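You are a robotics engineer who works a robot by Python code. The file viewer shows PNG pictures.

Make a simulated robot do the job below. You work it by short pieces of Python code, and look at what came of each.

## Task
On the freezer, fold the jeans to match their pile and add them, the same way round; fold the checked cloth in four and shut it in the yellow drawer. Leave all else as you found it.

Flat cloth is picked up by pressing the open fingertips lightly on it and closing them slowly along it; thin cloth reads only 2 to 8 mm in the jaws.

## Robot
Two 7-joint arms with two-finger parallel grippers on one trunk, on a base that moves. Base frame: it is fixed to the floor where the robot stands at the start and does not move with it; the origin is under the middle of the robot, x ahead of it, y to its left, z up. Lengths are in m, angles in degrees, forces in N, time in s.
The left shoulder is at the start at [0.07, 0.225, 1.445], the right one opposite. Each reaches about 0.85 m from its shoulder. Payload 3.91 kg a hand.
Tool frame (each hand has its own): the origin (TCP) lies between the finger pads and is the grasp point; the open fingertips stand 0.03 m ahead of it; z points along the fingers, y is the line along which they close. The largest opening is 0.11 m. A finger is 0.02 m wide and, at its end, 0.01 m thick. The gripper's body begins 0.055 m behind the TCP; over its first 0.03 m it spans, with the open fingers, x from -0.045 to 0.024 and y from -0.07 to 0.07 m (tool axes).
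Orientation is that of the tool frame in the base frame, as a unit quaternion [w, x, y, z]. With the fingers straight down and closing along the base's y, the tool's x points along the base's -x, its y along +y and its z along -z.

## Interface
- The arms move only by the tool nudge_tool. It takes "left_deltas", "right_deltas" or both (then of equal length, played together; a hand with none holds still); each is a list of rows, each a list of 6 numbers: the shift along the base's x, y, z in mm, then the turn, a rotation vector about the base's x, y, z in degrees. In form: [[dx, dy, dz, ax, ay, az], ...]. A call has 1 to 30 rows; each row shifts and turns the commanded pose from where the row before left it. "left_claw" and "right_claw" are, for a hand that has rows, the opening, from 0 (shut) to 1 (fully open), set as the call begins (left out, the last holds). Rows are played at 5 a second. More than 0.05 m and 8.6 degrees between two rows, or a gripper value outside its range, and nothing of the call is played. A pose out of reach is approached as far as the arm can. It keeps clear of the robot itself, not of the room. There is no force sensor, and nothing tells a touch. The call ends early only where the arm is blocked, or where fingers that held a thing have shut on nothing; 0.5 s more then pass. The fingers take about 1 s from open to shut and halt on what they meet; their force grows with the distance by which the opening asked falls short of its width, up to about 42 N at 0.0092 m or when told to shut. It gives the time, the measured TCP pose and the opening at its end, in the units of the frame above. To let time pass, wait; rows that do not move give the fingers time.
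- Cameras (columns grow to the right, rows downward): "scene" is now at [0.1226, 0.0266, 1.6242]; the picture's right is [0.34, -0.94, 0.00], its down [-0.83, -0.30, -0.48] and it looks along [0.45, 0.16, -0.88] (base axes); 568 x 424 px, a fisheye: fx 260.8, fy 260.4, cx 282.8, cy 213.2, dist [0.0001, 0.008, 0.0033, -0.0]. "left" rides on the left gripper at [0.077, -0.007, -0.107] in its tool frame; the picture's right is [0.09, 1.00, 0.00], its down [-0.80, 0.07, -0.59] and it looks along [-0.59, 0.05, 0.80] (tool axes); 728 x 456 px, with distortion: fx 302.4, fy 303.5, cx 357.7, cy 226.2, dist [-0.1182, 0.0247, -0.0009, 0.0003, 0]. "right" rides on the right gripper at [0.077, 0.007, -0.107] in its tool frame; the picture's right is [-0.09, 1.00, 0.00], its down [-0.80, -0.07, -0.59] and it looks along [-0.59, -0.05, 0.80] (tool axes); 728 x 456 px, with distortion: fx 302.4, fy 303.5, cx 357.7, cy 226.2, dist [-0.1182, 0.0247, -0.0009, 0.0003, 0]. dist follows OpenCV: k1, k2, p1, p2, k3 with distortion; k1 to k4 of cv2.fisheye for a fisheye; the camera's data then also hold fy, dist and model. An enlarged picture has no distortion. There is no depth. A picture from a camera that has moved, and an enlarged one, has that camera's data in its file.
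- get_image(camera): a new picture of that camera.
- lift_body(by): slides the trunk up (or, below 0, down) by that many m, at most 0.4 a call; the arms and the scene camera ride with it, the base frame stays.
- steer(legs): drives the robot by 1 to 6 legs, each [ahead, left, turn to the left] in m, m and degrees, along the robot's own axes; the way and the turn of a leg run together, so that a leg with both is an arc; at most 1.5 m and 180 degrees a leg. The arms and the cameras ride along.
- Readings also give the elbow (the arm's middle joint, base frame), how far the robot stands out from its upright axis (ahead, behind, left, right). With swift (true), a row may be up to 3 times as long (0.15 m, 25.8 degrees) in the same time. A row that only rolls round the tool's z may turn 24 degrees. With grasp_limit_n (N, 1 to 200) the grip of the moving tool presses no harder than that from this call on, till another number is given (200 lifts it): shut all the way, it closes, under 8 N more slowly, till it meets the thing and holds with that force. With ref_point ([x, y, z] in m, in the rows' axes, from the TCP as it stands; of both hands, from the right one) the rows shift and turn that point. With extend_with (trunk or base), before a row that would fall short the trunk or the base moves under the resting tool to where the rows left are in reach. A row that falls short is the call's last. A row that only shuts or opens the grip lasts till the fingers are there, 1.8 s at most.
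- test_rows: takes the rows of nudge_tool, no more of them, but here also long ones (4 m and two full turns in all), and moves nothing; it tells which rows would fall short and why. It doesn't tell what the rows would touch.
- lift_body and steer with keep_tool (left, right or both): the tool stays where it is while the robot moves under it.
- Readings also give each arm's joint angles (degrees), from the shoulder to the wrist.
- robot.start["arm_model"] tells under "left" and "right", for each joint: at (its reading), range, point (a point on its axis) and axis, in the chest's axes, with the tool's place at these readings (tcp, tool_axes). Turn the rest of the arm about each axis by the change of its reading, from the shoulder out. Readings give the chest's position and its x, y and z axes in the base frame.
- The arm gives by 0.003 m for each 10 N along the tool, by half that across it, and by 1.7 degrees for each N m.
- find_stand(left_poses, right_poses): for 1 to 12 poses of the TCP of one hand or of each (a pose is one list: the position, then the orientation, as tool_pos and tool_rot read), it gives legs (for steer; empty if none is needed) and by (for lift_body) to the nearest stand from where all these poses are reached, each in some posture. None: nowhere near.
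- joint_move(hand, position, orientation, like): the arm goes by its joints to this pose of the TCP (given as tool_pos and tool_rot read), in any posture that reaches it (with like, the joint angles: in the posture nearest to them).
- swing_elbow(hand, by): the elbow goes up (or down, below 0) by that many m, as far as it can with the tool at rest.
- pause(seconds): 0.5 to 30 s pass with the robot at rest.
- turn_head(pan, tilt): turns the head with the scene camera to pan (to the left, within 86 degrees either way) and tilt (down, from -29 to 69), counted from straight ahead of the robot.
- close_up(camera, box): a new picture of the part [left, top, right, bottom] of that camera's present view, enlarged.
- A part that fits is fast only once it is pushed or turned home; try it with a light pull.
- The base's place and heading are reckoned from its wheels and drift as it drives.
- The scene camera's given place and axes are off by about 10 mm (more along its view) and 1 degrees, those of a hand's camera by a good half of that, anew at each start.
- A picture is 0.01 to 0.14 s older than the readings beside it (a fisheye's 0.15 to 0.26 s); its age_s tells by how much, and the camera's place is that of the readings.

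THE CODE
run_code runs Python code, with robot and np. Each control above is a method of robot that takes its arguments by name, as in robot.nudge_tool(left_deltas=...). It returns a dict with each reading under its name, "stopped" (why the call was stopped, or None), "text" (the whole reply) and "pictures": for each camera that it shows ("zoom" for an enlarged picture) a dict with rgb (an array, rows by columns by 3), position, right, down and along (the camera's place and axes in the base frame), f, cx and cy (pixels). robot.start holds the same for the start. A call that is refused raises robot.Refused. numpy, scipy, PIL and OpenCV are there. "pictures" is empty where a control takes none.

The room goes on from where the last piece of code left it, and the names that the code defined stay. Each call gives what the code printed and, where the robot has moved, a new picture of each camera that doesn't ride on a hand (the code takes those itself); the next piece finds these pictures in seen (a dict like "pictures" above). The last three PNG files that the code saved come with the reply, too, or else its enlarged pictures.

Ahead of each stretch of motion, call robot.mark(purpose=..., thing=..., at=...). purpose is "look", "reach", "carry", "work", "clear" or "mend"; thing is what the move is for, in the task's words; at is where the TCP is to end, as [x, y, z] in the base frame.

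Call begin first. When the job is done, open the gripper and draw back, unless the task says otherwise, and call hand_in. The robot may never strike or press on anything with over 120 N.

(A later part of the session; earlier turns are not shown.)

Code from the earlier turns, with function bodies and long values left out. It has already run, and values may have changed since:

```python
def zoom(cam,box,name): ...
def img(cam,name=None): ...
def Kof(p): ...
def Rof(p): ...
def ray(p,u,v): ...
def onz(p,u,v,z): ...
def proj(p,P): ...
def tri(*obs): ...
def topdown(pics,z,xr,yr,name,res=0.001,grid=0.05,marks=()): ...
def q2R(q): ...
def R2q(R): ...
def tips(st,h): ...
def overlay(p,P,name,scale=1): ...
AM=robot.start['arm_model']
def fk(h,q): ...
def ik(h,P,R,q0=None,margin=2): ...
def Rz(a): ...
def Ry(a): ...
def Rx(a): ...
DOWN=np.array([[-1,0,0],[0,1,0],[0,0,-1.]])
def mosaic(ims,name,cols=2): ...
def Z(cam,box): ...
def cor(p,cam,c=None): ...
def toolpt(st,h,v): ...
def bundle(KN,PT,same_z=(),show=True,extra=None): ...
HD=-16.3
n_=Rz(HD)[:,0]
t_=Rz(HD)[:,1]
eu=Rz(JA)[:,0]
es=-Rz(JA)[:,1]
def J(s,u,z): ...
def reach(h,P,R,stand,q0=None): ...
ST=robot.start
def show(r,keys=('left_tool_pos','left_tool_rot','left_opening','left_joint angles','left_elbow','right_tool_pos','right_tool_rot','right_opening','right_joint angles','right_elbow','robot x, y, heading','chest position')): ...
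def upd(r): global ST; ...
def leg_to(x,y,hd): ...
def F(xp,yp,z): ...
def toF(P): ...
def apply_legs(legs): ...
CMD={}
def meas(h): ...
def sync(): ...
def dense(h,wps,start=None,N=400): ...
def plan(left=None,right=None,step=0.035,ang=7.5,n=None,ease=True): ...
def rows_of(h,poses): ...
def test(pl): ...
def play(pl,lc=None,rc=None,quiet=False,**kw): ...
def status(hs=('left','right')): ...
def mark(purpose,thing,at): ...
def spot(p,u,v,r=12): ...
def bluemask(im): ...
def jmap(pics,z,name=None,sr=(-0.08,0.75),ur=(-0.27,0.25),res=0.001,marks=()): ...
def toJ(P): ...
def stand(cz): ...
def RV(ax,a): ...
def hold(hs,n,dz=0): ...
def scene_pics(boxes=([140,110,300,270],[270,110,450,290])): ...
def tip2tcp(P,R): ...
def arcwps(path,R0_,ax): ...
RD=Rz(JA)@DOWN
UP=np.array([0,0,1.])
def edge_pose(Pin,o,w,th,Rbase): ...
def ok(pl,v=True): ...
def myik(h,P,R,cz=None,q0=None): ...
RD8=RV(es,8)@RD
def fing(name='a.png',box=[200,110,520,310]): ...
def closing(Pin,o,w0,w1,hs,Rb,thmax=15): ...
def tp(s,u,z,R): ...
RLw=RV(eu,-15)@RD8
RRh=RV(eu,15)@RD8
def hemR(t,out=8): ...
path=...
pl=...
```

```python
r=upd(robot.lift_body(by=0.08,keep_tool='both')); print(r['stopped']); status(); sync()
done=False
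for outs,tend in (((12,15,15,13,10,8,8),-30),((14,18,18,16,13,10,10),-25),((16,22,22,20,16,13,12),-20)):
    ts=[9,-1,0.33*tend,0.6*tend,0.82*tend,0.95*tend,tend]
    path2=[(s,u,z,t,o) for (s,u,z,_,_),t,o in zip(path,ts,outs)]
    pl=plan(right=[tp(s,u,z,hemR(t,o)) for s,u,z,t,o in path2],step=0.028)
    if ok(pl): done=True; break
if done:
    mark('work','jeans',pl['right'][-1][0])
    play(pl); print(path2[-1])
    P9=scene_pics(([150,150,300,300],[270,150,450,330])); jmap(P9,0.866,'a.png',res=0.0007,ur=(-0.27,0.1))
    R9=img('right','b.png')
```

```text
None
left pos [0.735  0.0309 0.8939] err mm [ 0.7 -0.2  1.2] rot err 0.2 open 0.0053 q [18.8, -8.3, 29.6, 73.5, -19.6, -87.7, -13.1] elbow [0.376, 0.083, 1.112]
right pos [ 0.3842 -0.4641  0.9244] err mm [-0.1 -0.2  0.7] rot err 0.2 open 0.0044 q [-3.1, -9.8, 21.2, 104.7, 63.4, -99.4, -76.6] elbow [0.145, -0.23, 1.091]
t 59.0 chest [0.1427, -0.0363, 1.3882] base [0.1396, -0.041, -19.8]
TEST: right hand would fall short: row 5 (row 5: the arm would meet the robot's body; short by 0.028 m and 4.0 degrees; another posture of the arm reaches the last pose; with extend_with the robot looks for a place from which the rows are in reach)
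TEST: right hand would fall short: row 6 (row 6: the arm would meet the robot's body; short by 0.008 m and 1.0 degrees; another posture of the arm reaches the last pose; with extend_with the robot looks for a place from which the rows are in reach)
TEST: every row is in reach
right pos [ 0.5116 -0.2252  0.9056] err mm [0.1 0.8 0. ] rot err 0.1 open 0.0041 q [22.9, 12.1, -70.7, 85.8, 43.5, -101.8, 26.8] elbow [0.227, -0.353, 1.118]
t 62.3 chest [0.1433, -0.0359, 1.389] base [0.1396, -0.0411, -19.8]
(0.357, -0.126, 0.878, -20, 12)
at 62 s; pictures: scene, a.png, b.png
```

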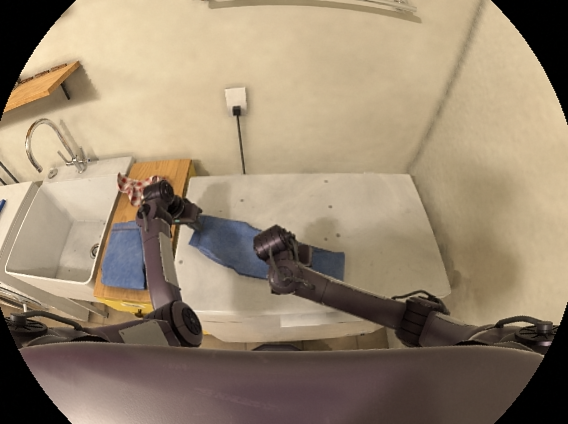

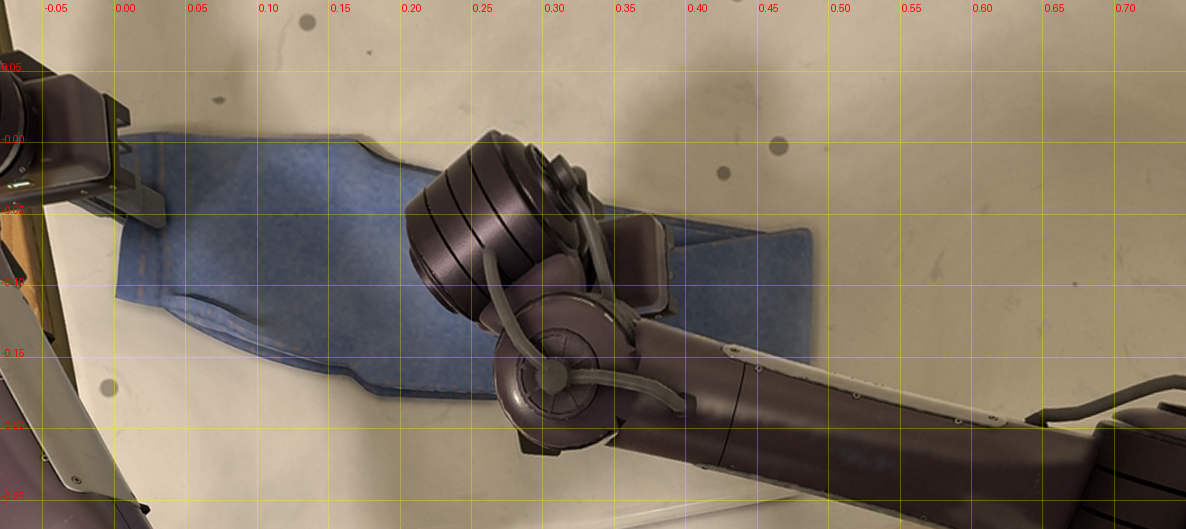

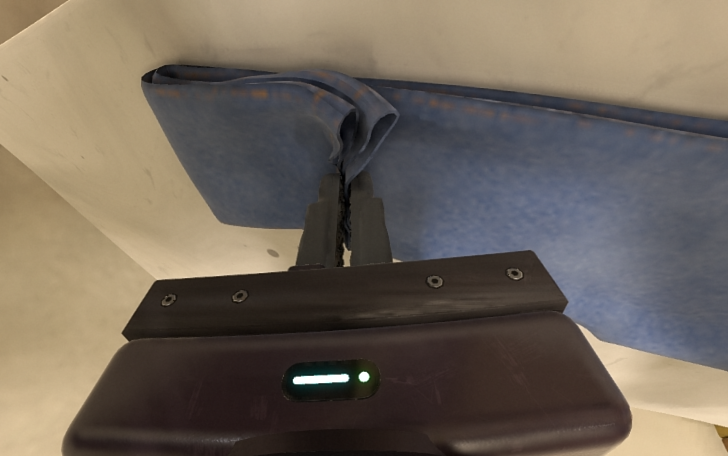

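```python
wr=[tp(0.357,-0.126,0.880,hemR(-19,12)),tp(0.356,-0.126,0.881,hemR(-17,12)),tp(0.346,-0.126,0.882,hemR(-13,13)),tp(0.332,-0.126,0.886,hemR(-9,14)),tp(0.326,-0.126,0.905,hemR(-6,16))]
mark('clear','jeans',J(0.62,-0.10,0.95))
c0=CMD['right']; CMD['right']=wr[-1]
rest=plan(right=[tp(0.36,-0.12,0.935,hemR(-2,20)),tp(0.5,-0.105,0.935,hemR(12,18)),tp(0.60,-0.10,0.925,hemR(22,12))],step=0.04)['right']; CMD['right']=c0
pl={'right':wr+rest}
if ok(pl):
    play(pl,rc=0.4)
    P9=scene_pics(([150,150,300,300],[240,170,400,330])); jmap(P9,0.866,'a.png',res=0.0007,ur=(-0.27,0.1))
    R9=img('right','b.png')
```

```text
TEST: every row is in reach
right pos [ 0.4138 -0.4725  0.952 ] err mm [ 0.3  0.  -0.2] rot err 0.4 open 0.0442 q [-11.1, 50.2, 2.6, 102.9, -69.9, -20.9, 97.5] elbow [0.033, -0.482, 1.197]
t 68.0 chest [0.1421, -0.0375, 1.3879] base [0.1396, -0.041, -19.8]
at 68 s; pictures: scene, a.png, b.png
```

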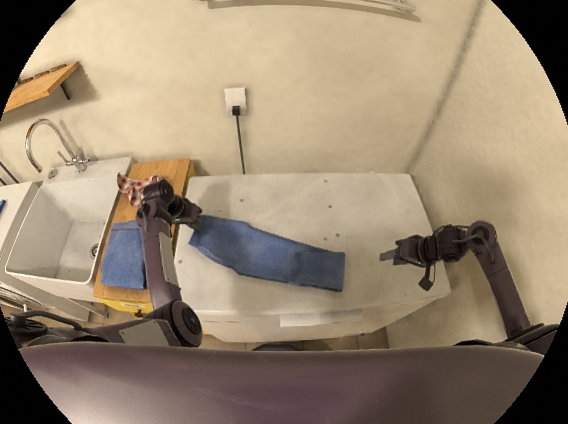

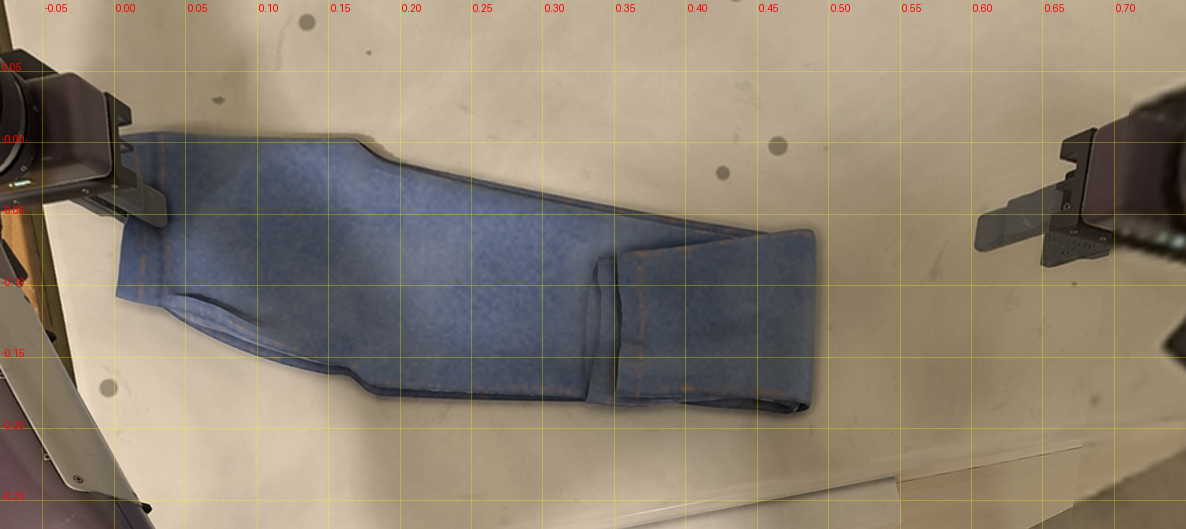

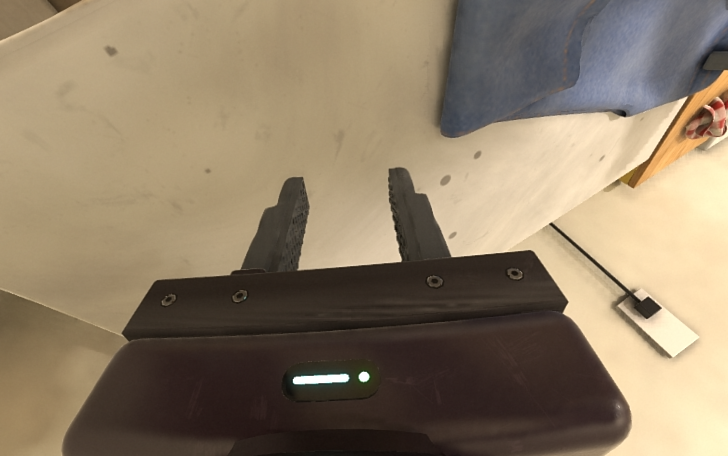

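```python
wp=[(0.046,-0.049,0.925),(0.10,-0.051,0.985),(0.18,-0.053,1.02),(0.26,-0.055,1.025),(0.34,-0.057,1.005),(0.405,-0.059,0.96),(0.444,-0.06,0.915),(0.455,-0.061,0.892)]
done=False
for outs,tend in (((12,17,20,20,18,15,12,10),20),((14,22,26,26,23,18,14,12),18),((16,26,32,32,28,22,17,15),15),((16,26,32,32,28,22,20,18),10)):
    ts=[-12,-7,-1,0.25*tend,0.5*tend,0.75*tend,0.92*tend,tend]
    path2=[(s,u,z,t,o) for (s,u,z),t,o in zip(wp,ts,outs)]
    pl=plan(left=[tp(s,u,z,hemR(t,o)) for s,u,z,t,o in path2],step=0.032)
    if ok(pl): done=True; break
if done:
    mark('work','jeans',pl['left'][-1][0])
    play(pl); print(path2[-1])
    P9=scene_pics(([150,150,300,300],[240,170,400,330])); jmap(P9,0.875,'a.png',res=0.0007,ur=(-0.27,0.1))
    L9=img('left');R9=img('right'); mosaic([L9['rgb'],R9['rgb']],'b.png')
```

```text
TEST: left hand would fall short: row 16, 17, 18, 19 (row 16: the arm would meet the robot's body; short by 0.028 m and 2.0 degrees; no clear posture reaches the last pose from here; it does with the base 0.0 m ahead and -0.2 to the left; it does with the tool turned by [-25.0, 15.0, -5.0] degrees about the base axes; with extend_with the robot looks for a place from which the rows are in reach)
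TEST: left hand would fall short: row 16, 17, 18, 19 (row 16: the arm would meet the robot's body; short by 0.011 m and 1.0 degrees; no clear posture reaches the last pose from here; it does with the base 0.0 m ahead and -0.1 to the left and the trunk moved by -0.15; it does with the tool turned by [-25.0, 15.0, -6.0] degrees about the base axes; with extend_with the robot looks for a place from which the rows are in reach
TEST: left hand would fall short: row 17, 18, 19 (row 17: the arm would meet the robot's body; short by 0.025 m and 2.0 degrees; no clear posture reaches the last pose from here; it does with the base 0.0 m ahead and -0.1 to the left; it does with the tool turned by [-13.0, -4.0, -5.0] degrees about the base axes; with extend_with the robot looks for a place from which the rows are in reach)
TEST: left hand would fall short: row 17, 18, 19 (row 17: the arm would meet the robot's body; short by 0.008 m and 0.0 degrees; no clear posture reaches the last pose from here; it does with the base -0.071 m ahead and -0.071 to the left; it does with the tool turned by [-12.0, 7.0, -5.0] degrees about the base axes; with extend_with the robot looks for a place from which the rows are in reach)
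at 68 s; pictures: scene
```

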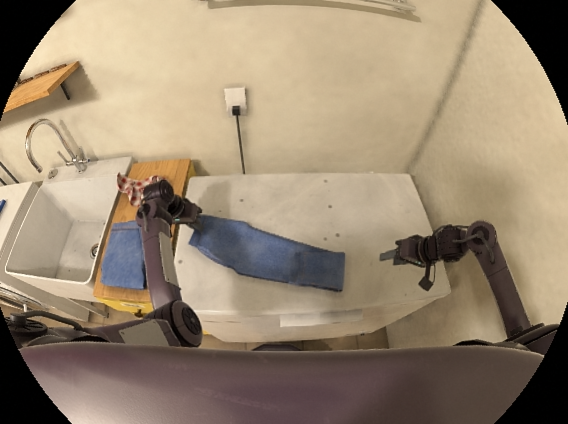

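```python
done=False
for outs,tend in (((12,17,20,20,17,13,9,6),5),((12,17,20,20,17,13,9,6),0),((12,17,20,20,17,13,10,8),-5),((12,17,20,20,17,13,10,8),-10)):
    ts=list(np.linspace(-13,tend,8))
    path2=[(s,u,z,t,o) for (s,u,z),t,o in zip(wp,ts,outs)]
    pl=plan(left=[tp(s,u,z,hemR(t,o)) for s,u,z,t,o in path2],step=0.032)
    if ok(pl): done=True; break
if done:
    mark('work','jeans',pl['left'][-1][0])
    play(pl); print(path2[-1])
    P9=scene_pics(([150,150,300,300],[240,170,400,330])); jmap(P9,0.875,'a.png',res=0.0007,ur=(-0.27,0.1))
    L9=img('left');R9=img('right'); mosaic([L9['rgb'],R9['rgb']],'b.png')
```

```text
TEST: left hand would fall short: row 18, 19 (row 18: the arm would meet the robot's body; short by 0.024 m and 2.0 degrees; no clear posture reaches the last pose from here; it does with the base 0.0 m ahead and -0.1 to the left; it does with the tool turned by [-13.0, 7.0, -2.0] degrees about the base axes; with extend_with the robot looks for a place from which the rows are in reach)
TEST: left hand would fall short: row 18, 19 (row 18: the arm would meet the robot's body; short by 0.005 m and 1.0 degrees; the last pose is in reach with the trunk moved by -0.15 m; with extend_with the robot looks for a place from which the rows are in reach)
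TEST: every row is in reach
left pos [ 0.5221 -0.3503  0.9221] err mm [-0.7  0.2  0.5] rot err 0.3 open 0.0055 q [60.3, -15.9, -87.6, 44.1, -64.7, -29.7, 133.9] elbow [0.478, -0.026, 1.249]
t 75.6 chest [0.142, -0.0395, 1.3884] base [0.1396, -0.0411, -19.8]
(0.455, -0.061, 0.892, np.float64(-5.0), 8)
at 76 s; pictures: scene, a.png, b.png
```

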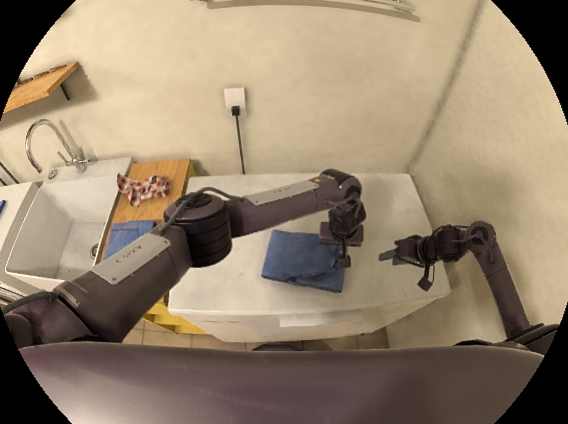

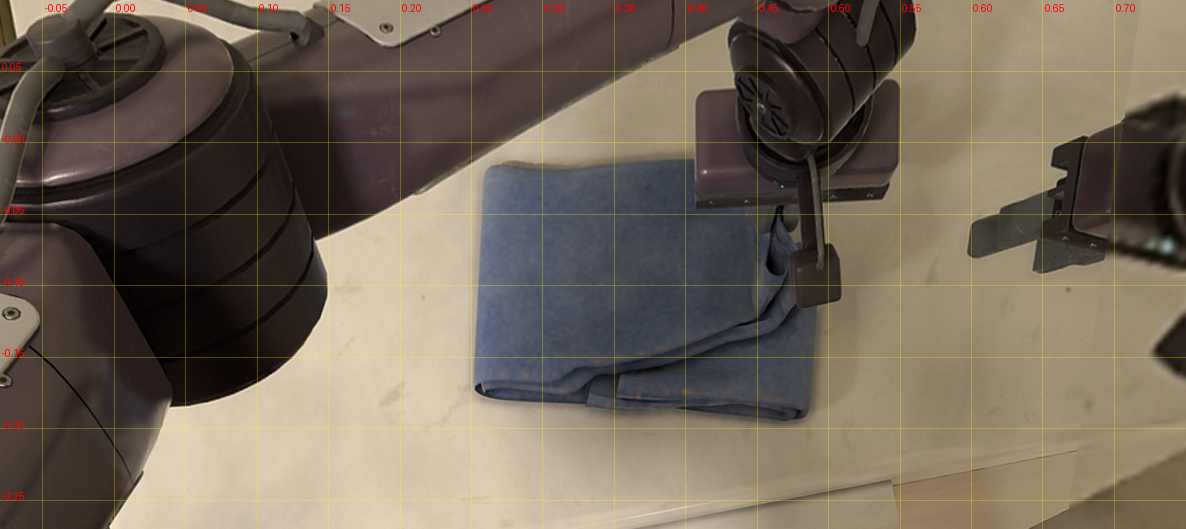

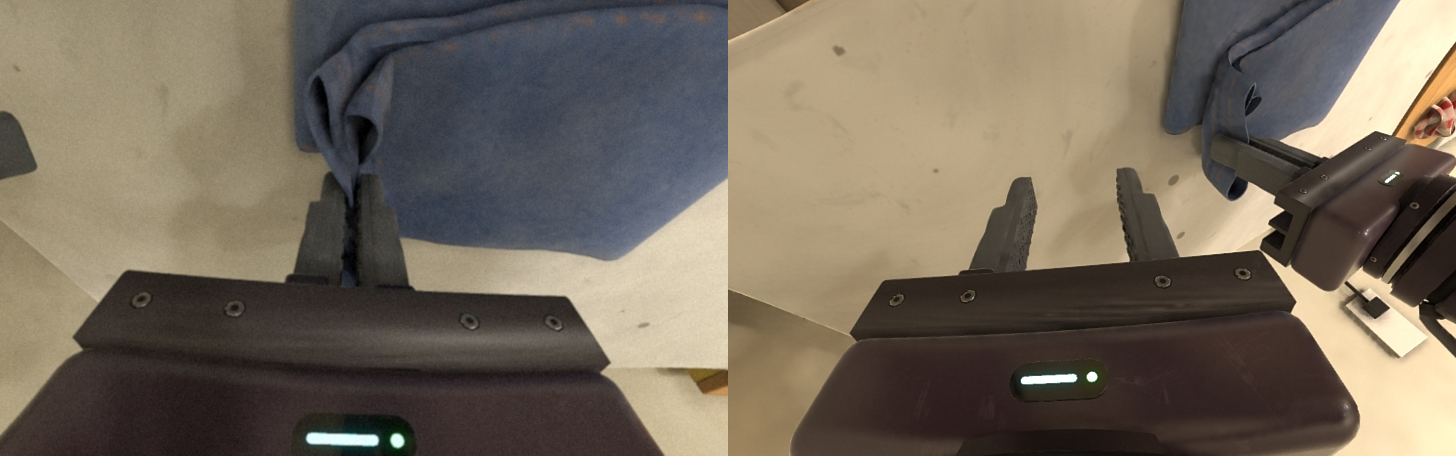

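```python
wl=[tp(0.456,-0.060,0.886,hemR(-6,8)),tp(0.457,-0.060,0.886,hemR(-7,8)),tp(0.466,-0.060,0.887,hemR(-10,8)),tp(0.478,-0.060,0.891,hemR(-13,8)),tp(0.484,-0.060,0.908,hemR(-15,9))]
c0=CMD['left']; CMD['left']=wl[-1]
rest=plan(left=[tp(0.45,-0.06,0.945,hemR(-13,13)),tp(0.25,-0.07,0.97,hemR(-8,20)),tp(0.04,-0.11,0.98,hemR(-3,25))],step=0.045)['left']; CMD['left']=c0
pl={'left':wl+rest}
if ok(pl):
    mark('clear','jeans',pl['left'][-1][0])
    play(pl,lc=0.33)
    P9=scene_pics(([240,200,370,330],)); jmap(P9,0.875,'a.png',res=0.0005,sr=(0.15,0.65),ur=(-0.27,0.05))
    R9=img('right'); zoom('right',[400,0,728,205],'b.png')
```

```text
TEST: every row is in reach
left pos [0.661  0.0439 1.0078] err mm [-0.5  0.2  0.6] rot err 0.3 open 0.0366 q [58.4, 69.7, -82.6, 115.5, -48.3, -29.3, 114.7] elbow [0.474, 0.375, 1.326]
t 79.6 chest [0.1425, -0.0368, 1.3884] base [0.1396, -0.0411, -19.8]
at 80 s; pictures: scene, a.png, b.png
```

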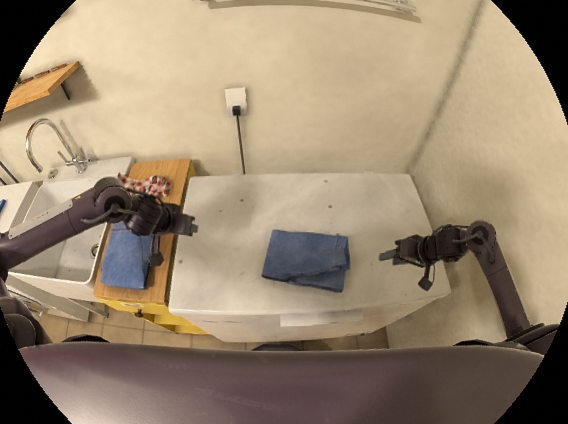

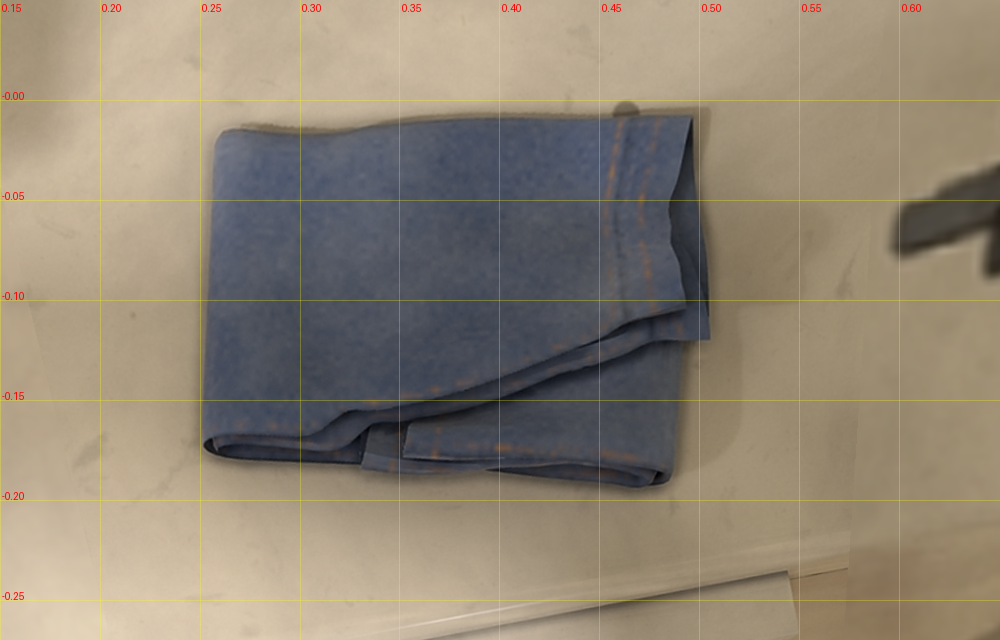

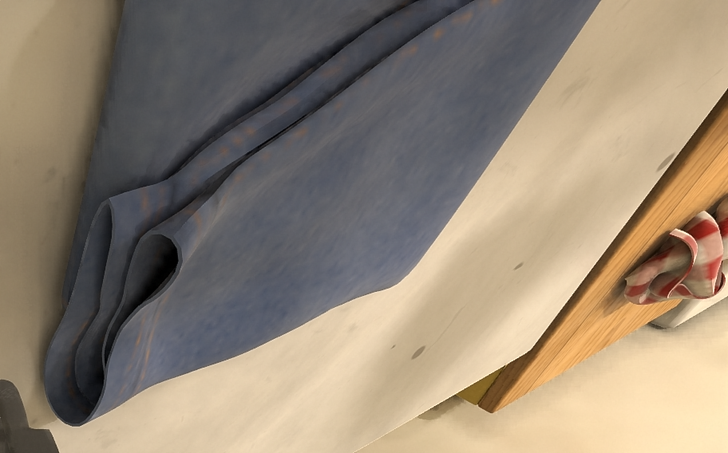

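```python
rng=np.random.default_rng(0)
def ikF(h,P,R,bx,by,bh,cz,q0=None,tries=12):
    c=F(bx,by,cz); B=Rz(HD+bh); rg=np.array(AM[h]['range']); best=[]
    for k in range(tries):
        q=q0 if (k==0 and q0 is not None) else rng.uniform(rg[:,0]*.7,rg[:,1]*.7)
        q,e1,e2=ik(h,B.T@(P-c),B.T@R,q); m=np.min(np.minimum(q-rg[:,0],rg[:,1]-q)[[1,4,5,6]])
        best.append((e1+3*e2-0.01*m,q,e1,e2,toF(B@fk(h,q)[2][3]+c).round(2),round((B@fk(h,q)[2][3]+c)[2],2)))
        if q0 is not None and k==0 and e1+e2<0.3: break
    best.sort(key=lambda b:b[0]); return best[0][1:]
np.set_printoptions(suppress=True,linewidth=200)
RP=Rz(HD+90)@DOWN
def placeR(lean,side=0): return RV(t_,lean)@RV(n_,side)@RP
print(placeR(20)[:,2]@n_, placeR(0,10)[:,2]@t_)
for bx,by in((0.17,0.52),(0.14,0.45)):
    q=None
    for xp,z,lean in((0.5,1.11,-10),(0.52,1.07,-5),(0.58,1.03,5),(0.64,0.97,15),(0.665,0.92,25)):
        R=placeR(lean); r_=ikF('right',tip2tcp(F(xp,0.455,z),R),R,bx,by,-3.5,1.445,q); q=r_[0]; print(bx,by,xp,z,lean,r_)
q=ST['right_joint angles']
for s,z,t in((0.47,0.865,18),(0.44,0.865,45),(0.41,0.95,35),(0.34,1.03,20),(0.28,1.07,8),(0.27,1.12,5)):
    r_=ikF('right',*tp(s,-0.09,z,hemR(t,0 if z<0.9 else 5)),0.1456,0,-3.5,1.445,q); q=r_[0]; print(s,z,t,r_)
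```

```text
-0.34202014332566855 0.17364817766693028
0.17 0.52 0.5 1.11 -10 (array([  92. ,   21.8, -101.6,  126.1,  -82. ,  -14.6,  100.5]), 0.0, 0.0, array([0.5 , 0.18]), np.float64(1.45))
0.17 0.52 0.52 1.07 -5 (array([  87.9,   22.2, -104.7,  116.2,  -76.9,  -13.4,   89.8]), 0.0, 0.0, array([0.5 , 0.18]), np.float64(1.43))
0.17 0.52 0.58 1.03 5 (array([  84.7,   17.2, -106.7,   91.9,  -73.7,   -0.8,   71.2]), 0.0, 0.0, array([0.51, 0.2 ]), np.float64(1.41))
0.17 0.52 0.64 0.97 15 (array([  79.5,    0.1, -116.1,   52.5,  -72.4,   18.8,   50.8]), 0.0, 0.0, array([0.52, 0.29]), np.float64(1.38))
0.17 0.52 0.665 0.92 25 (array([ 56.2, -13.7,  -6.4,   4. , -35.3, -85.1, -43.5]), 0.0, 0.0, array([0.48, 0.35]), np.float64(1.3))
0.14 0.45 0.5 1.11 -10 (array([  93.7,    8. , -102. ,  111.5,  -79.7,  -10.5,   99.7]), 0.0, 0.0, array([0.49, 0.18]), np.float64(1.46))
0.14 0.45 0.52 1.07 -5 (array([  89.6,    7.8, -105.4,  101.9,  -75. ,   -8.3,   90.1]), 0.0, 0.0, array([0.49, 0.18]), np.float64(1.44))
0.14 0.45 0.58 1.03 5 (array([  86.1,    1.9, -109.1,   75.8,  -72.1,    5.7,   71. ]), 0.0, 0.0, array([0.49, 0.21]), np.float64(1.42))
0.14 0.45 0.64 0.97 15 (array([  35.1,  -21. ,  -24.3,   45.4,   31.2, -100.5,  -93. ]), 0.0, 0.0, array([0.37, 0.32]), np.float64(1.23))
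0.14 0.45 0.665 0.92 25 (array([ 54.1, -21. ,  -5.7,   8.6,  -9.5, -84.2, -62. ]), 18.1, 4.9, array([0.44, 0.31]), np.float64(1.3))
0.47 0.865 18 (array([ 14.5,  27.7, -24.6,  73.7, -67.7, -38.6,  92. ]), 0.0, 0.0, array([ 0.28, -0.37]), np.float64(1.19))
0.44 0.865 45 (array([ 14.1,  25.2, -16.7,  57.7, -69.7, -10.9,  74.9]), 0.0, 0.0, array([ 0.28, -0.36]), np.float64(1.18))
0.41 0.95 35 (array([  7.6,  27.2, -14.9,  89.1, -71.4, -28.8,  98. ]), 0.0, 0.0, array([ 0.24, -0.37]), np.float64(1.18))
0.34 1.03 20 (array([ 36.7,  29. , -46.6,  97.1, -82. , -35.7, 139.1]), 0.0, 0.0, array([ 0.36, -0.37]), np.float64(1.24))
0.28 1.07 8 (array([ 71.9,  17.2, -82.9,  89.2, -82. , -20.3, 166. ]), 0.0, 0.0, array([ 0.47, -0.32]), np.float64(1.36))
0.27 1.12 5 (array([  16.8,  -10.9,  -29.8,  100.6,    0. , -113. ,   39.2]), 1.5, 0.7, array([ 0.3 , -0.17]), np.float64(1.17))
at 80 s; pictures: none, as the robot has not moved
```

```python
RD3=RV(es,3)@RD
PinB=J(0.436,-0.09,0.877)
hB=edge_pose(PinB+0.035*UP,es,0.08,18,RD3)
pl=plan(right=[(hB[0]+0.04*es+0.02*UP,RV(es,4)@hB[1]),hB],step=0.03)
if ok(pl):
    mark('reach','jeans',hB[0]-0.035*UP)
    play(pl,rc=0.08/0.11)
    R10=img('right','b.png'); jmap([cor(R10,'right')],0.875,'a.png',sr=(0.25,0.6),ur=(-0.22,0.05),res=0.0005)
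```

```text
TEST: every row is in reach
right pos [ 0.4855 -0.3663  0.9279] err mm [ 0.4 -0.5 -0.2] rot err 0.2 open 0.0803 q [21.6, 44.6, -36.6, 94.9, -72.5, -27.8, 116.4] elbow [0.15, -0.493, 1.188]
t 81.9 chest [0.1431, -0.036, 1.3882] base [0.1396, -0.0411, -19.8]
at 82 s; pictures: scene, b.png, a.png
```

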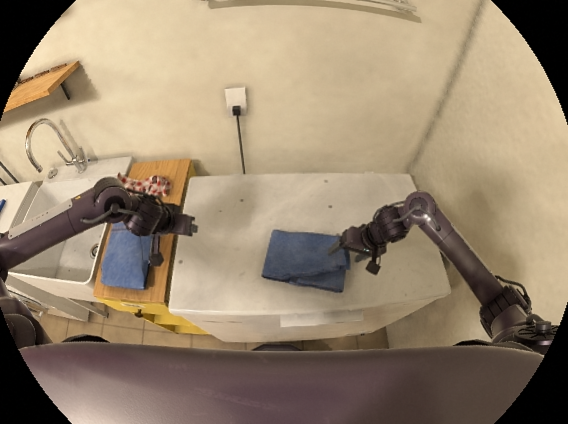

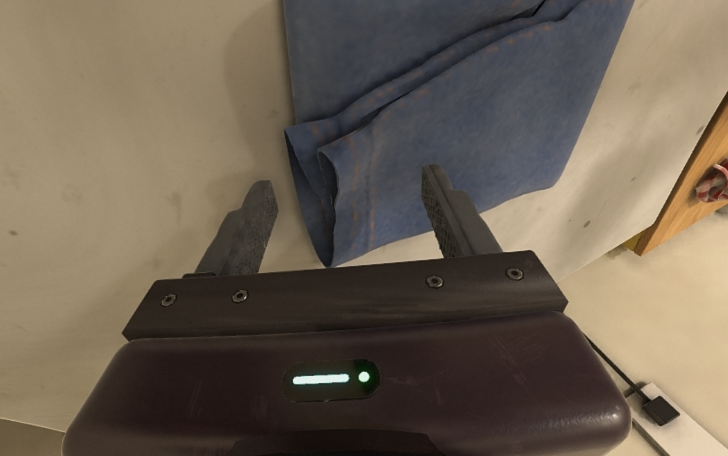

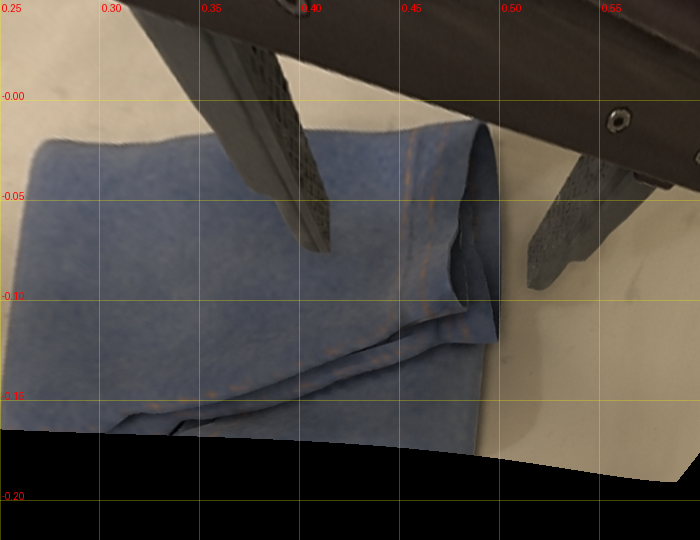

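```python
def scoop_pose(P_xy,o,w,th,Rb,zt=0.850,press=0.001,corner=0.0005):
    zin=zt+0.007*np.sin(np.radians(th))+corner+w*np.sin(np.radians(th))-press
    return edge_pose(np.array([P_xy[0],P_xy[1],zin]),o,w,th,Rb)
Pxy=J(0.431,-0.089,0)
a=scoop_pose(Pxy,es,0.08,13.5,RD3)
pl={'right':[(a[0]+0.025*UP,RV(eu,3)@a[1]),(a[0]+0.011*UP,a[1]),(a[0]+0.003*UP,a[1]),a]}
play(pl); ims=[Z('right',[200,90,520,290])['rgb']]
mark('work','jeans',scoop_pose(Pxy,es,0.02,45,RD3)[0])
for w,th in((0.066,17),(0.053,23),(0.042,30)):
    play({'right':[scoop_pose(Pxy,es,w,th,RD3)]},rc=w/0.11,grasp_limit_n=30); ims.append(Z('right',[200,90,520,290])['rgb'])
mosaic(ims,'a.png')
```

```text
right pos [ 0.489  -0.3607  0.8911] err mm [ 0.  -0.1  1.5] rot err 0.2 open 0.0803 q [22.7, 40.5, -41.2, 89.1, -69.1, -33.9, 113.5] elbow [0.164, -0.48, 1.176]
t 83.1 chest [0.1429, -0.0355, 1.3882] base [0.1396, -0.0411, -19.8]
right pos [ 0.4922 -0.3559  0.8902] err mm [ 0.7 -0.3  0.4] rot err 0.2 open 0.0566 q [21.6, 40.7, -40.0, 88.7, -67.4, -30.5, 111.6] elbow [0.16, -0.479, 1.175]
t 84.7 chest [0.143, -0.0358, 1.3881] base [0.1396, -0.041, -19.8]
right pos [ 0.4923 -0.3539  0.8921] err mm [-1.2 -2.   1.9] rot err 0.6 open 0.0534 q [19.4, 41.8, -37.8, 88.6, -65.0, -24.7, 108.7] elbow [0.149, -0.481, 1.175]
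t 86.5 chest [0.1418, -0.036, 1.3881] base [0.1396, -0.041, -19.8]
right pos [ 0.4935 -0.3523  0.8918] err mm [-1.3 -3.   2.4] rot err 0.7 open 0.0423 q [16.9, 42.6, -35.3, 87.1, -62.5, -17.0, 105.0] elbow [0.139, -0.481, 1.174]
t 88.0 chest [0.1411, -0.0365, 1.3881] base [0.1396, -0.041, -19.8]
at 88 s; pictures: scene, a.png
```

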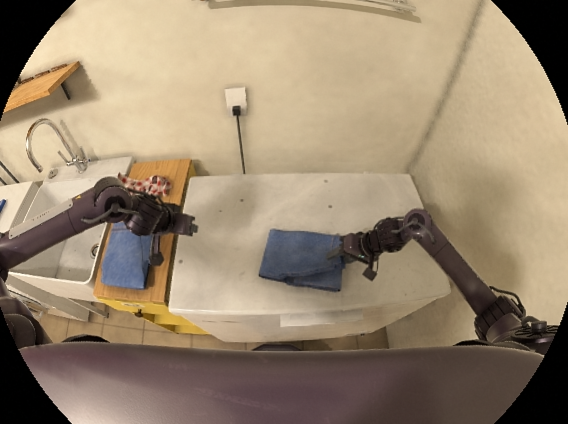

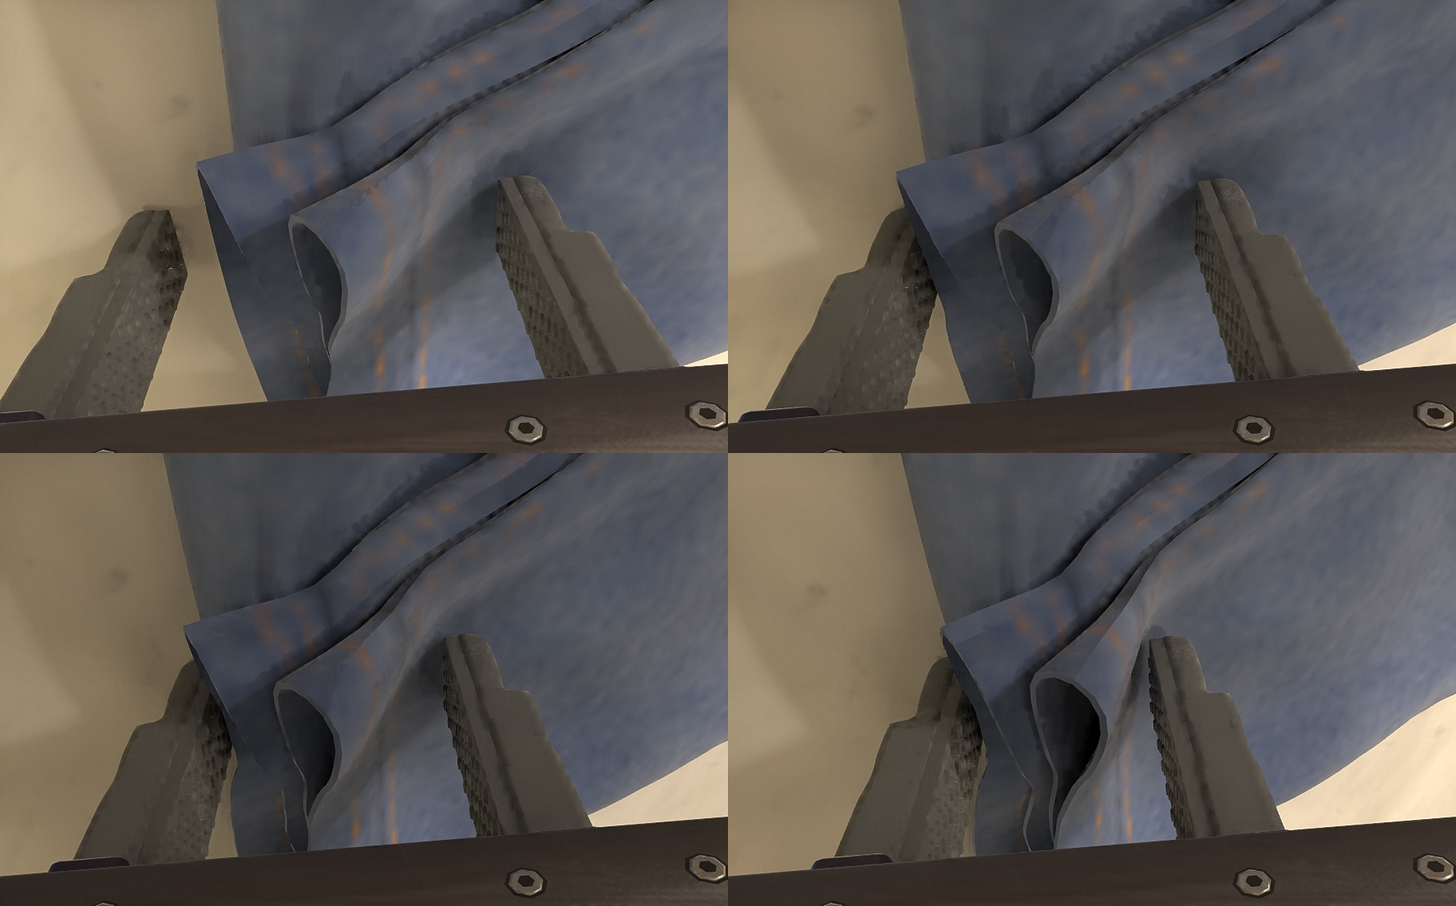

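```python
mark('mend','jeans',J(0.40,-0.089,0.89))
p,R=meas('right'); w=ST['right_opening']
tipsJ=[toJ(p+R@np.array([0,sg*w/2,0.03])) for sg in(-1,1)]; print(tipsJ)
s_out=max(t[0] for t in tipsJ)+0.001
def by_outer(s_out,w,th,lift=0.0):
    return scoop_pose(J(s_out-w*np.cos(np.radians(th)),-0.089,0),es,w,th,RD3,press=-lift)
pl={'right':[by_outer(s_out,0.058,30,0.003),by_outer(s_out,0.074,26,0.002),by_outer(s_out,0.074,20,0.001),by_outer(s_out,0.074,14,0.001),by_outer(s_out,0.074,10.5,0.0005),by_outer(s_out,0.074,9,0.0005)]}
play(pl,rc=0.074/0.11)
p,R=meas('right'); w=ST['right_opening']; print([(toJ(x).round(4),round(x[2],4)) for x in [p+R@np.array([0,sg*w/2,0.03]) for sg in(-1,1)]])
zoom('right',[200,90,520,290],'a.png')
```

```text
[array([ 0.47118682, -0.0889632 ]), array([ 0.43434644, -0.08864316])]
right pos [ 0.5054 -0.3283  0.889 ] err mm [-0.3 -0.2  1.5] rot err 0.4 open 0.0743 q [26.5, 33.8, -44.9, 86.7, -72.2, -42.0, 118.6] elbow [0.195, -0.46, 1.165]
t 89.9 chest [0.1428, -0.0355, 1.3882] base [0.1396, -0.0411, -19.8]
[(array([ 0.4727, -0.089 ]), np.float64(0.8536)), (array([ 0.3993, -0.089 ]), np.float64(0.8652))]
at 90 s; pictures: scene, a.png
```

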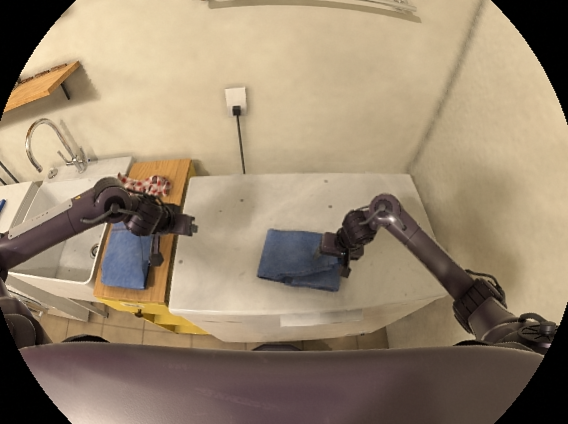

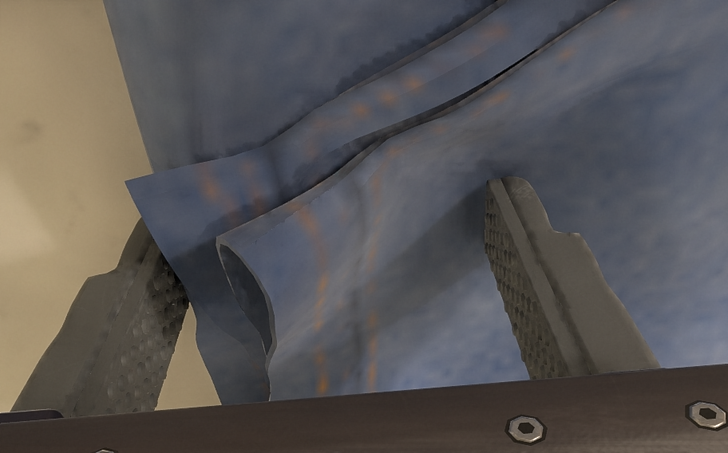

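```python
mark('work','jeans',J(0.42,-0.089,0.89))
Pin=J(0.3995,-0.089,0.8625); ims=[]
for w,th in((0.06,10.5),(0.047,13),(0.035,17)):
    play({'right':[edge_pose(Pin,es,w,th,RD3)]},rc=w/0.11); ims.append(Z('right',[200,90,520,290])['rgb'])
ims.append(img('right')['rgb'][:453])
mosaic(ims,'a.png')
```

```text
right pos [ 0.509  -0.3224  0.8889] err mm [0.6 0.5 2.4] rot err 0.2 open 0.0628 q [26.3, 33.5, -44.6, 86.3, -71.4, -40.8, 117.9] elbow [0.195, -0.458, 1.163]
t 91.4 chest [0.143, -0.0353, 1.3882] base [0.1396, -0.041, -19.8]
right pos [ 0.512  -0.3178  0.8891] err mm [1.1 0.3 2.7] rot err 0.4 open 0.0469 q [25.3, 33.8, -43.9, 86.8, -69.4, -38.9, 116.3] elbow [0.191, -0.458, 1.162]
t 92.7 chest [0.1431, -0.0348, 1.3882] base [0.1396, -0.0411, -19.8]
STOPPED stopped in row 1 (right hand): the held thing left the tool; the commanded pose is now the measured one
time_s: 95.4
left_tool_pos: [0.661, 0.0451, 1.0077]
left_tool_rot: [0.204, 0.226, 0.949, -0.076]
left_opening: 0.0366
left_joint angles: [58.4, 69.8, -82.6, 115.7, -48.3, -29.3, 114.8]
left_elbow: [0.474, 0.3751, 1.326]
right_tool_pos: [0.5135, -0.3147, 0.8904]
right_tool_rot: [0.061, 0.239, 0.96, 0.135]
right_opening: 0.035
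right_joint angles: [23.9, 34.7, -42.4, 87.2, -67.5, -35.2, 114.3]
right_elbow: [0.183, -0.46, 1.162]
right joints allow a turn about the tool's z of: [110.0, -330.0]
trunk travel left (down, up): [-0.883, 0.057]
robot x, y, heading: [0.1396, -0.041, -19.8]
stands out: [0.49, 0.26, 0.57, 0.46]
chest position: [0.1431, -0.0356, 1.3881]
chest axes: [[0.9404, -0.3401, -0.0033], [0.3401, 0.9404, -0.0005], [0.0032, -0.0006, 1.0]]
head pan, tilt: [0.0, 56.0]
stopped in row 1 (right hand): the held thing left the tool; the commanded pose is now the measured one
right pos [ 0.5135 -0.3147  0.8904] err mm [0. 0. 0.] rot err 0.0 open 0.035 q [23.9, 34.7, -42.4, 87.2, -67.5, -35.2, 114.3] elbow [0.183, -0.46, 1.162]
t 95.4 chest [0.1431, -0.0356, 1.3881] base [0.1396, -0.041, -19.8]
at 96 s; pictures: scene, a.png
```

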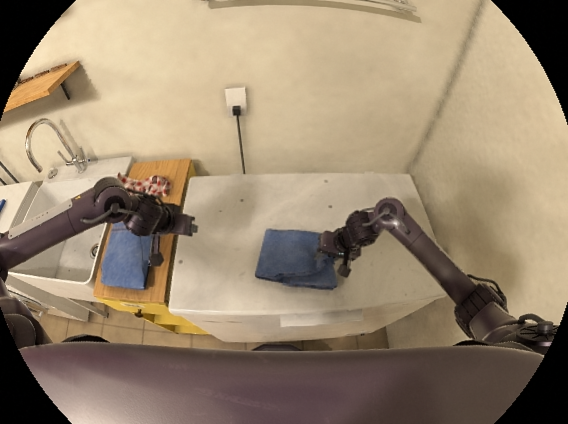

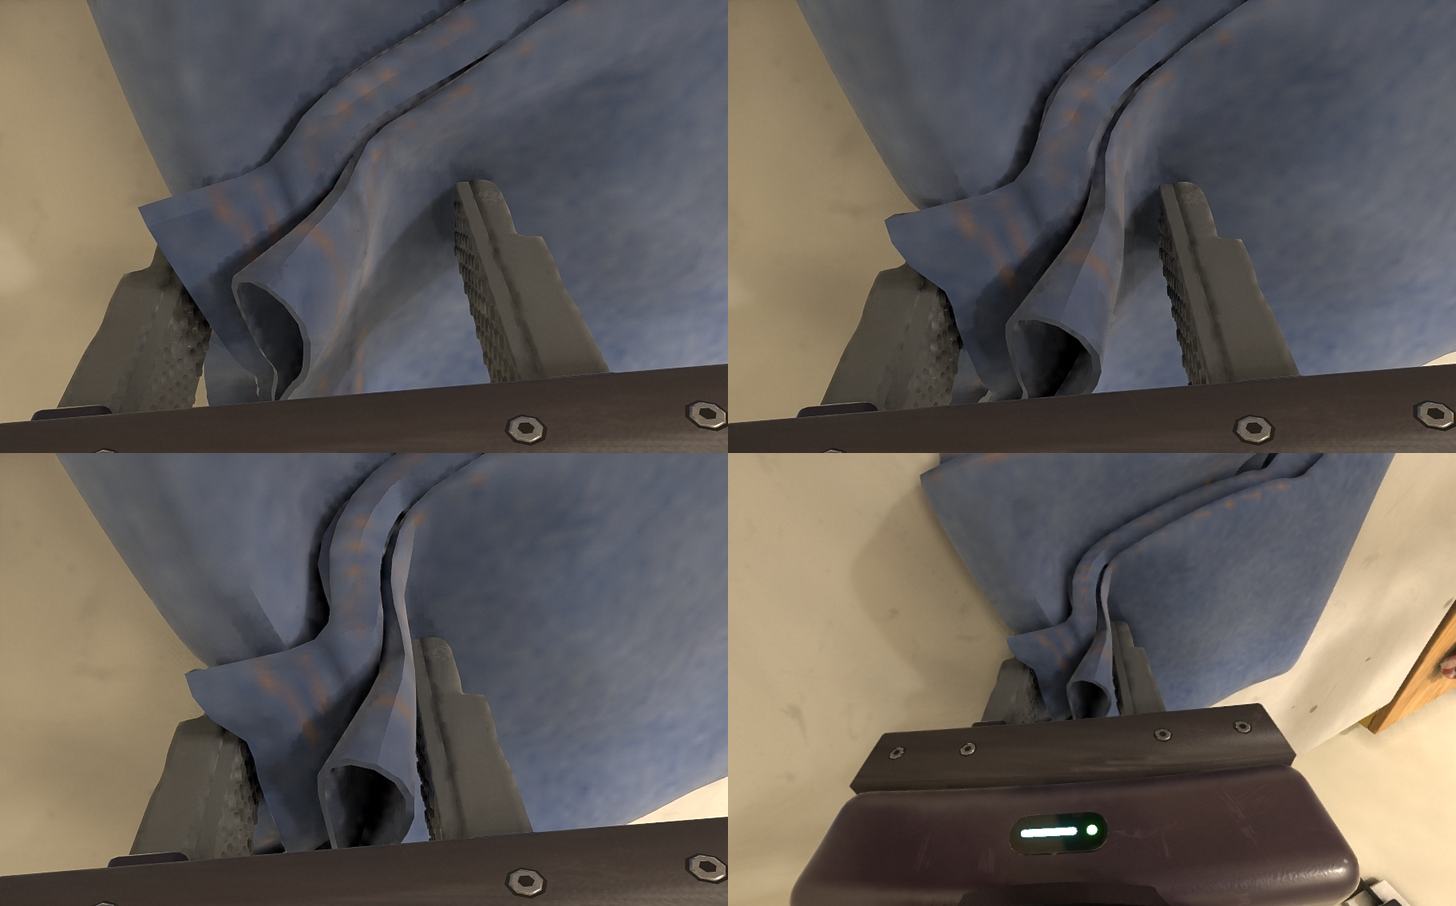

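```python
Pin=J(0.3995,-0.089,0.8635)
play({'right':[edge_pose(Pin,es,0.024,22,RD3),edge_pose(Pin,es,0.02,25,RD3),edge_pose(Pin,es,0.02,25,RD3)]},rc=0,grasp_limit_n=35)
ims=[img('right')['rgb']]
if ST['right_opening']>0.008:
    mark('carry','jeans',F(0.665,0.455,0.94))
    pl=plan(right=[tp(0.408,-0.089,0.88,hemR(27,3)),tp(0.396,-0.089,0.925,hemR(27,3))],step=0.02); play(pl)
    ims.append(img('right')['rgb']); zoom('scene',[240,200,370,330],'b.png')
mosaic(ims,'a.png')
```

```text
right pos [ 0.5149 -0.3107  0.8892] err mm [0.4 0.4 2.8] rot err 0.5 open 0.0202 q [20.2, 36.5, -39.4, 87.1, -62.5, -26.6, 108.7] elbow [0.165, -0.462, 1.16]
t 96.8 chest [0.1421, -0.0351, 1.3882] base [0.1396, -0.041, -19.8]
right pos [ 0.5192 -0.3009  0.9506] err mm [-0.6 -0.1 -1.1] rot err 0.3 open 0.0184 q [22.2, 38.2, -35.8, 96.1, -71.2, -26.2, 118.8] elbow [0.168, -0.472, 1.169]
t 98.7 chest [0.1436, -0.0357, 1.3881] base [0.1396, -0.041, -19.8]
at 100 s; pictures: scene, b.png, a.png
```

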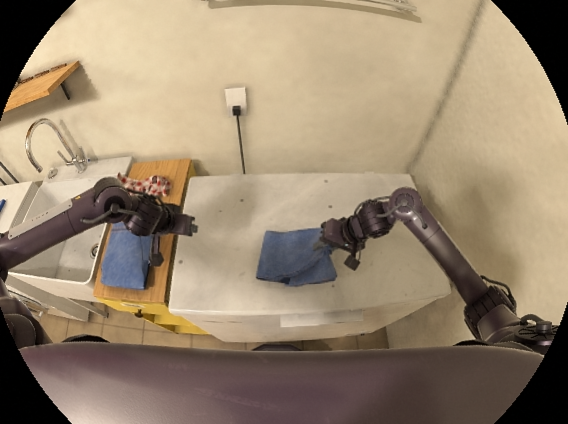

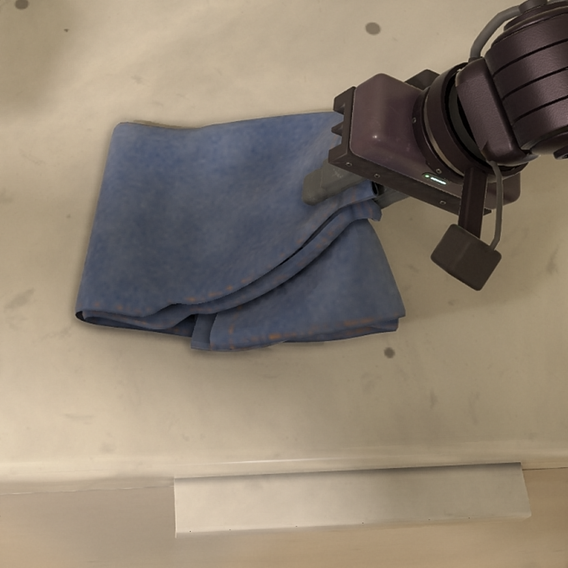

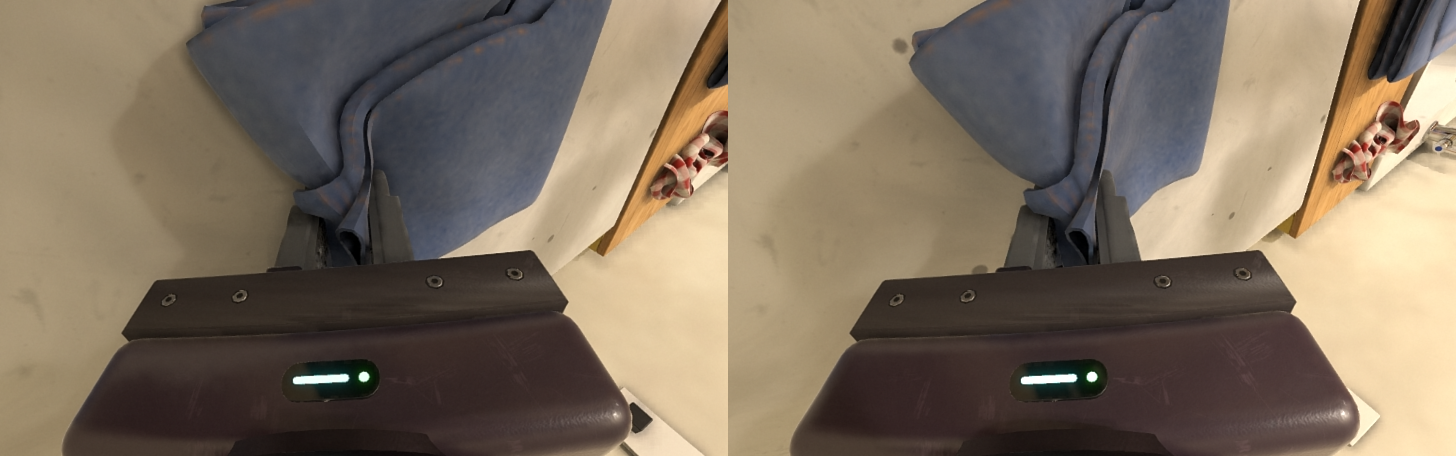

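```python
r=upd(robot.lift_body(by=0.057)); print(r['stopped']); status(); sync()
done=False
for lean,side in((-5,0),(-10,0),(-5,8),(-12,8),(-18,10)):
    Rf=placeR(lean,side)
    wps=[tp(0.355,-0.092,1.03,Rz(18)@hemR(17,4)),(tip2tcp(F(0.55,-0.07,1.075),Rz(55)@hemR(7,6)),Rz(55)@hemR(7,6)),(tip2tcp(F(0.49,-0.05,1.10),Rf),Rf)]
    pl=plan(right=wps,step=0.03,ang=7)
    if ok(pl): done=True; break
if done:
    play(pl); print(lean,side)
    img('right','a.png'); zoom('scene',[190,140,390,340],'b.png'); img('left','c.png')
```

```text
None
left pos [0.6614 0.0448 1.0636] err mm [ 0.4 -0.3 55.9] rot err 0.1 open 0.0366 q [58.5, 69.8, -82.8, 115.7, -48.3, -29.3, 114.8] elbow [0.474, 0.375, 1.383]
right pos [ 0.5201 -0.301   1.0063] err mm [ 0.3 -0.2 54.6] rot err 0.2 open 0.0184 q [22.4, 38.2, -36.1, 95.8, -71.0, -25.8, 118.8] elbow [0.169, -0.473, 1.226]
t 100.9 chest [0.1439, -0.0359, 1.4445] base [0.1396, -0.041, -19.8]
TEST: every row is in reach
right pos [ 0.4528 -0.1845  1.1305] err mm [-1.   0.3  0.6] rot err 0.2 open 0.0145 q [101.0, 18.5, -110.5, 121.5, -70.9, -4.9, 97.7] elbow [0.371, -0.44, 1.493]
t 106.6 chest [0.1444, -0.0349, 1.4438] base [0.1396, -0.0411, -19.8]
-5 0
at 107 s; pictures: scene, a.png, b.png, c.png
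```

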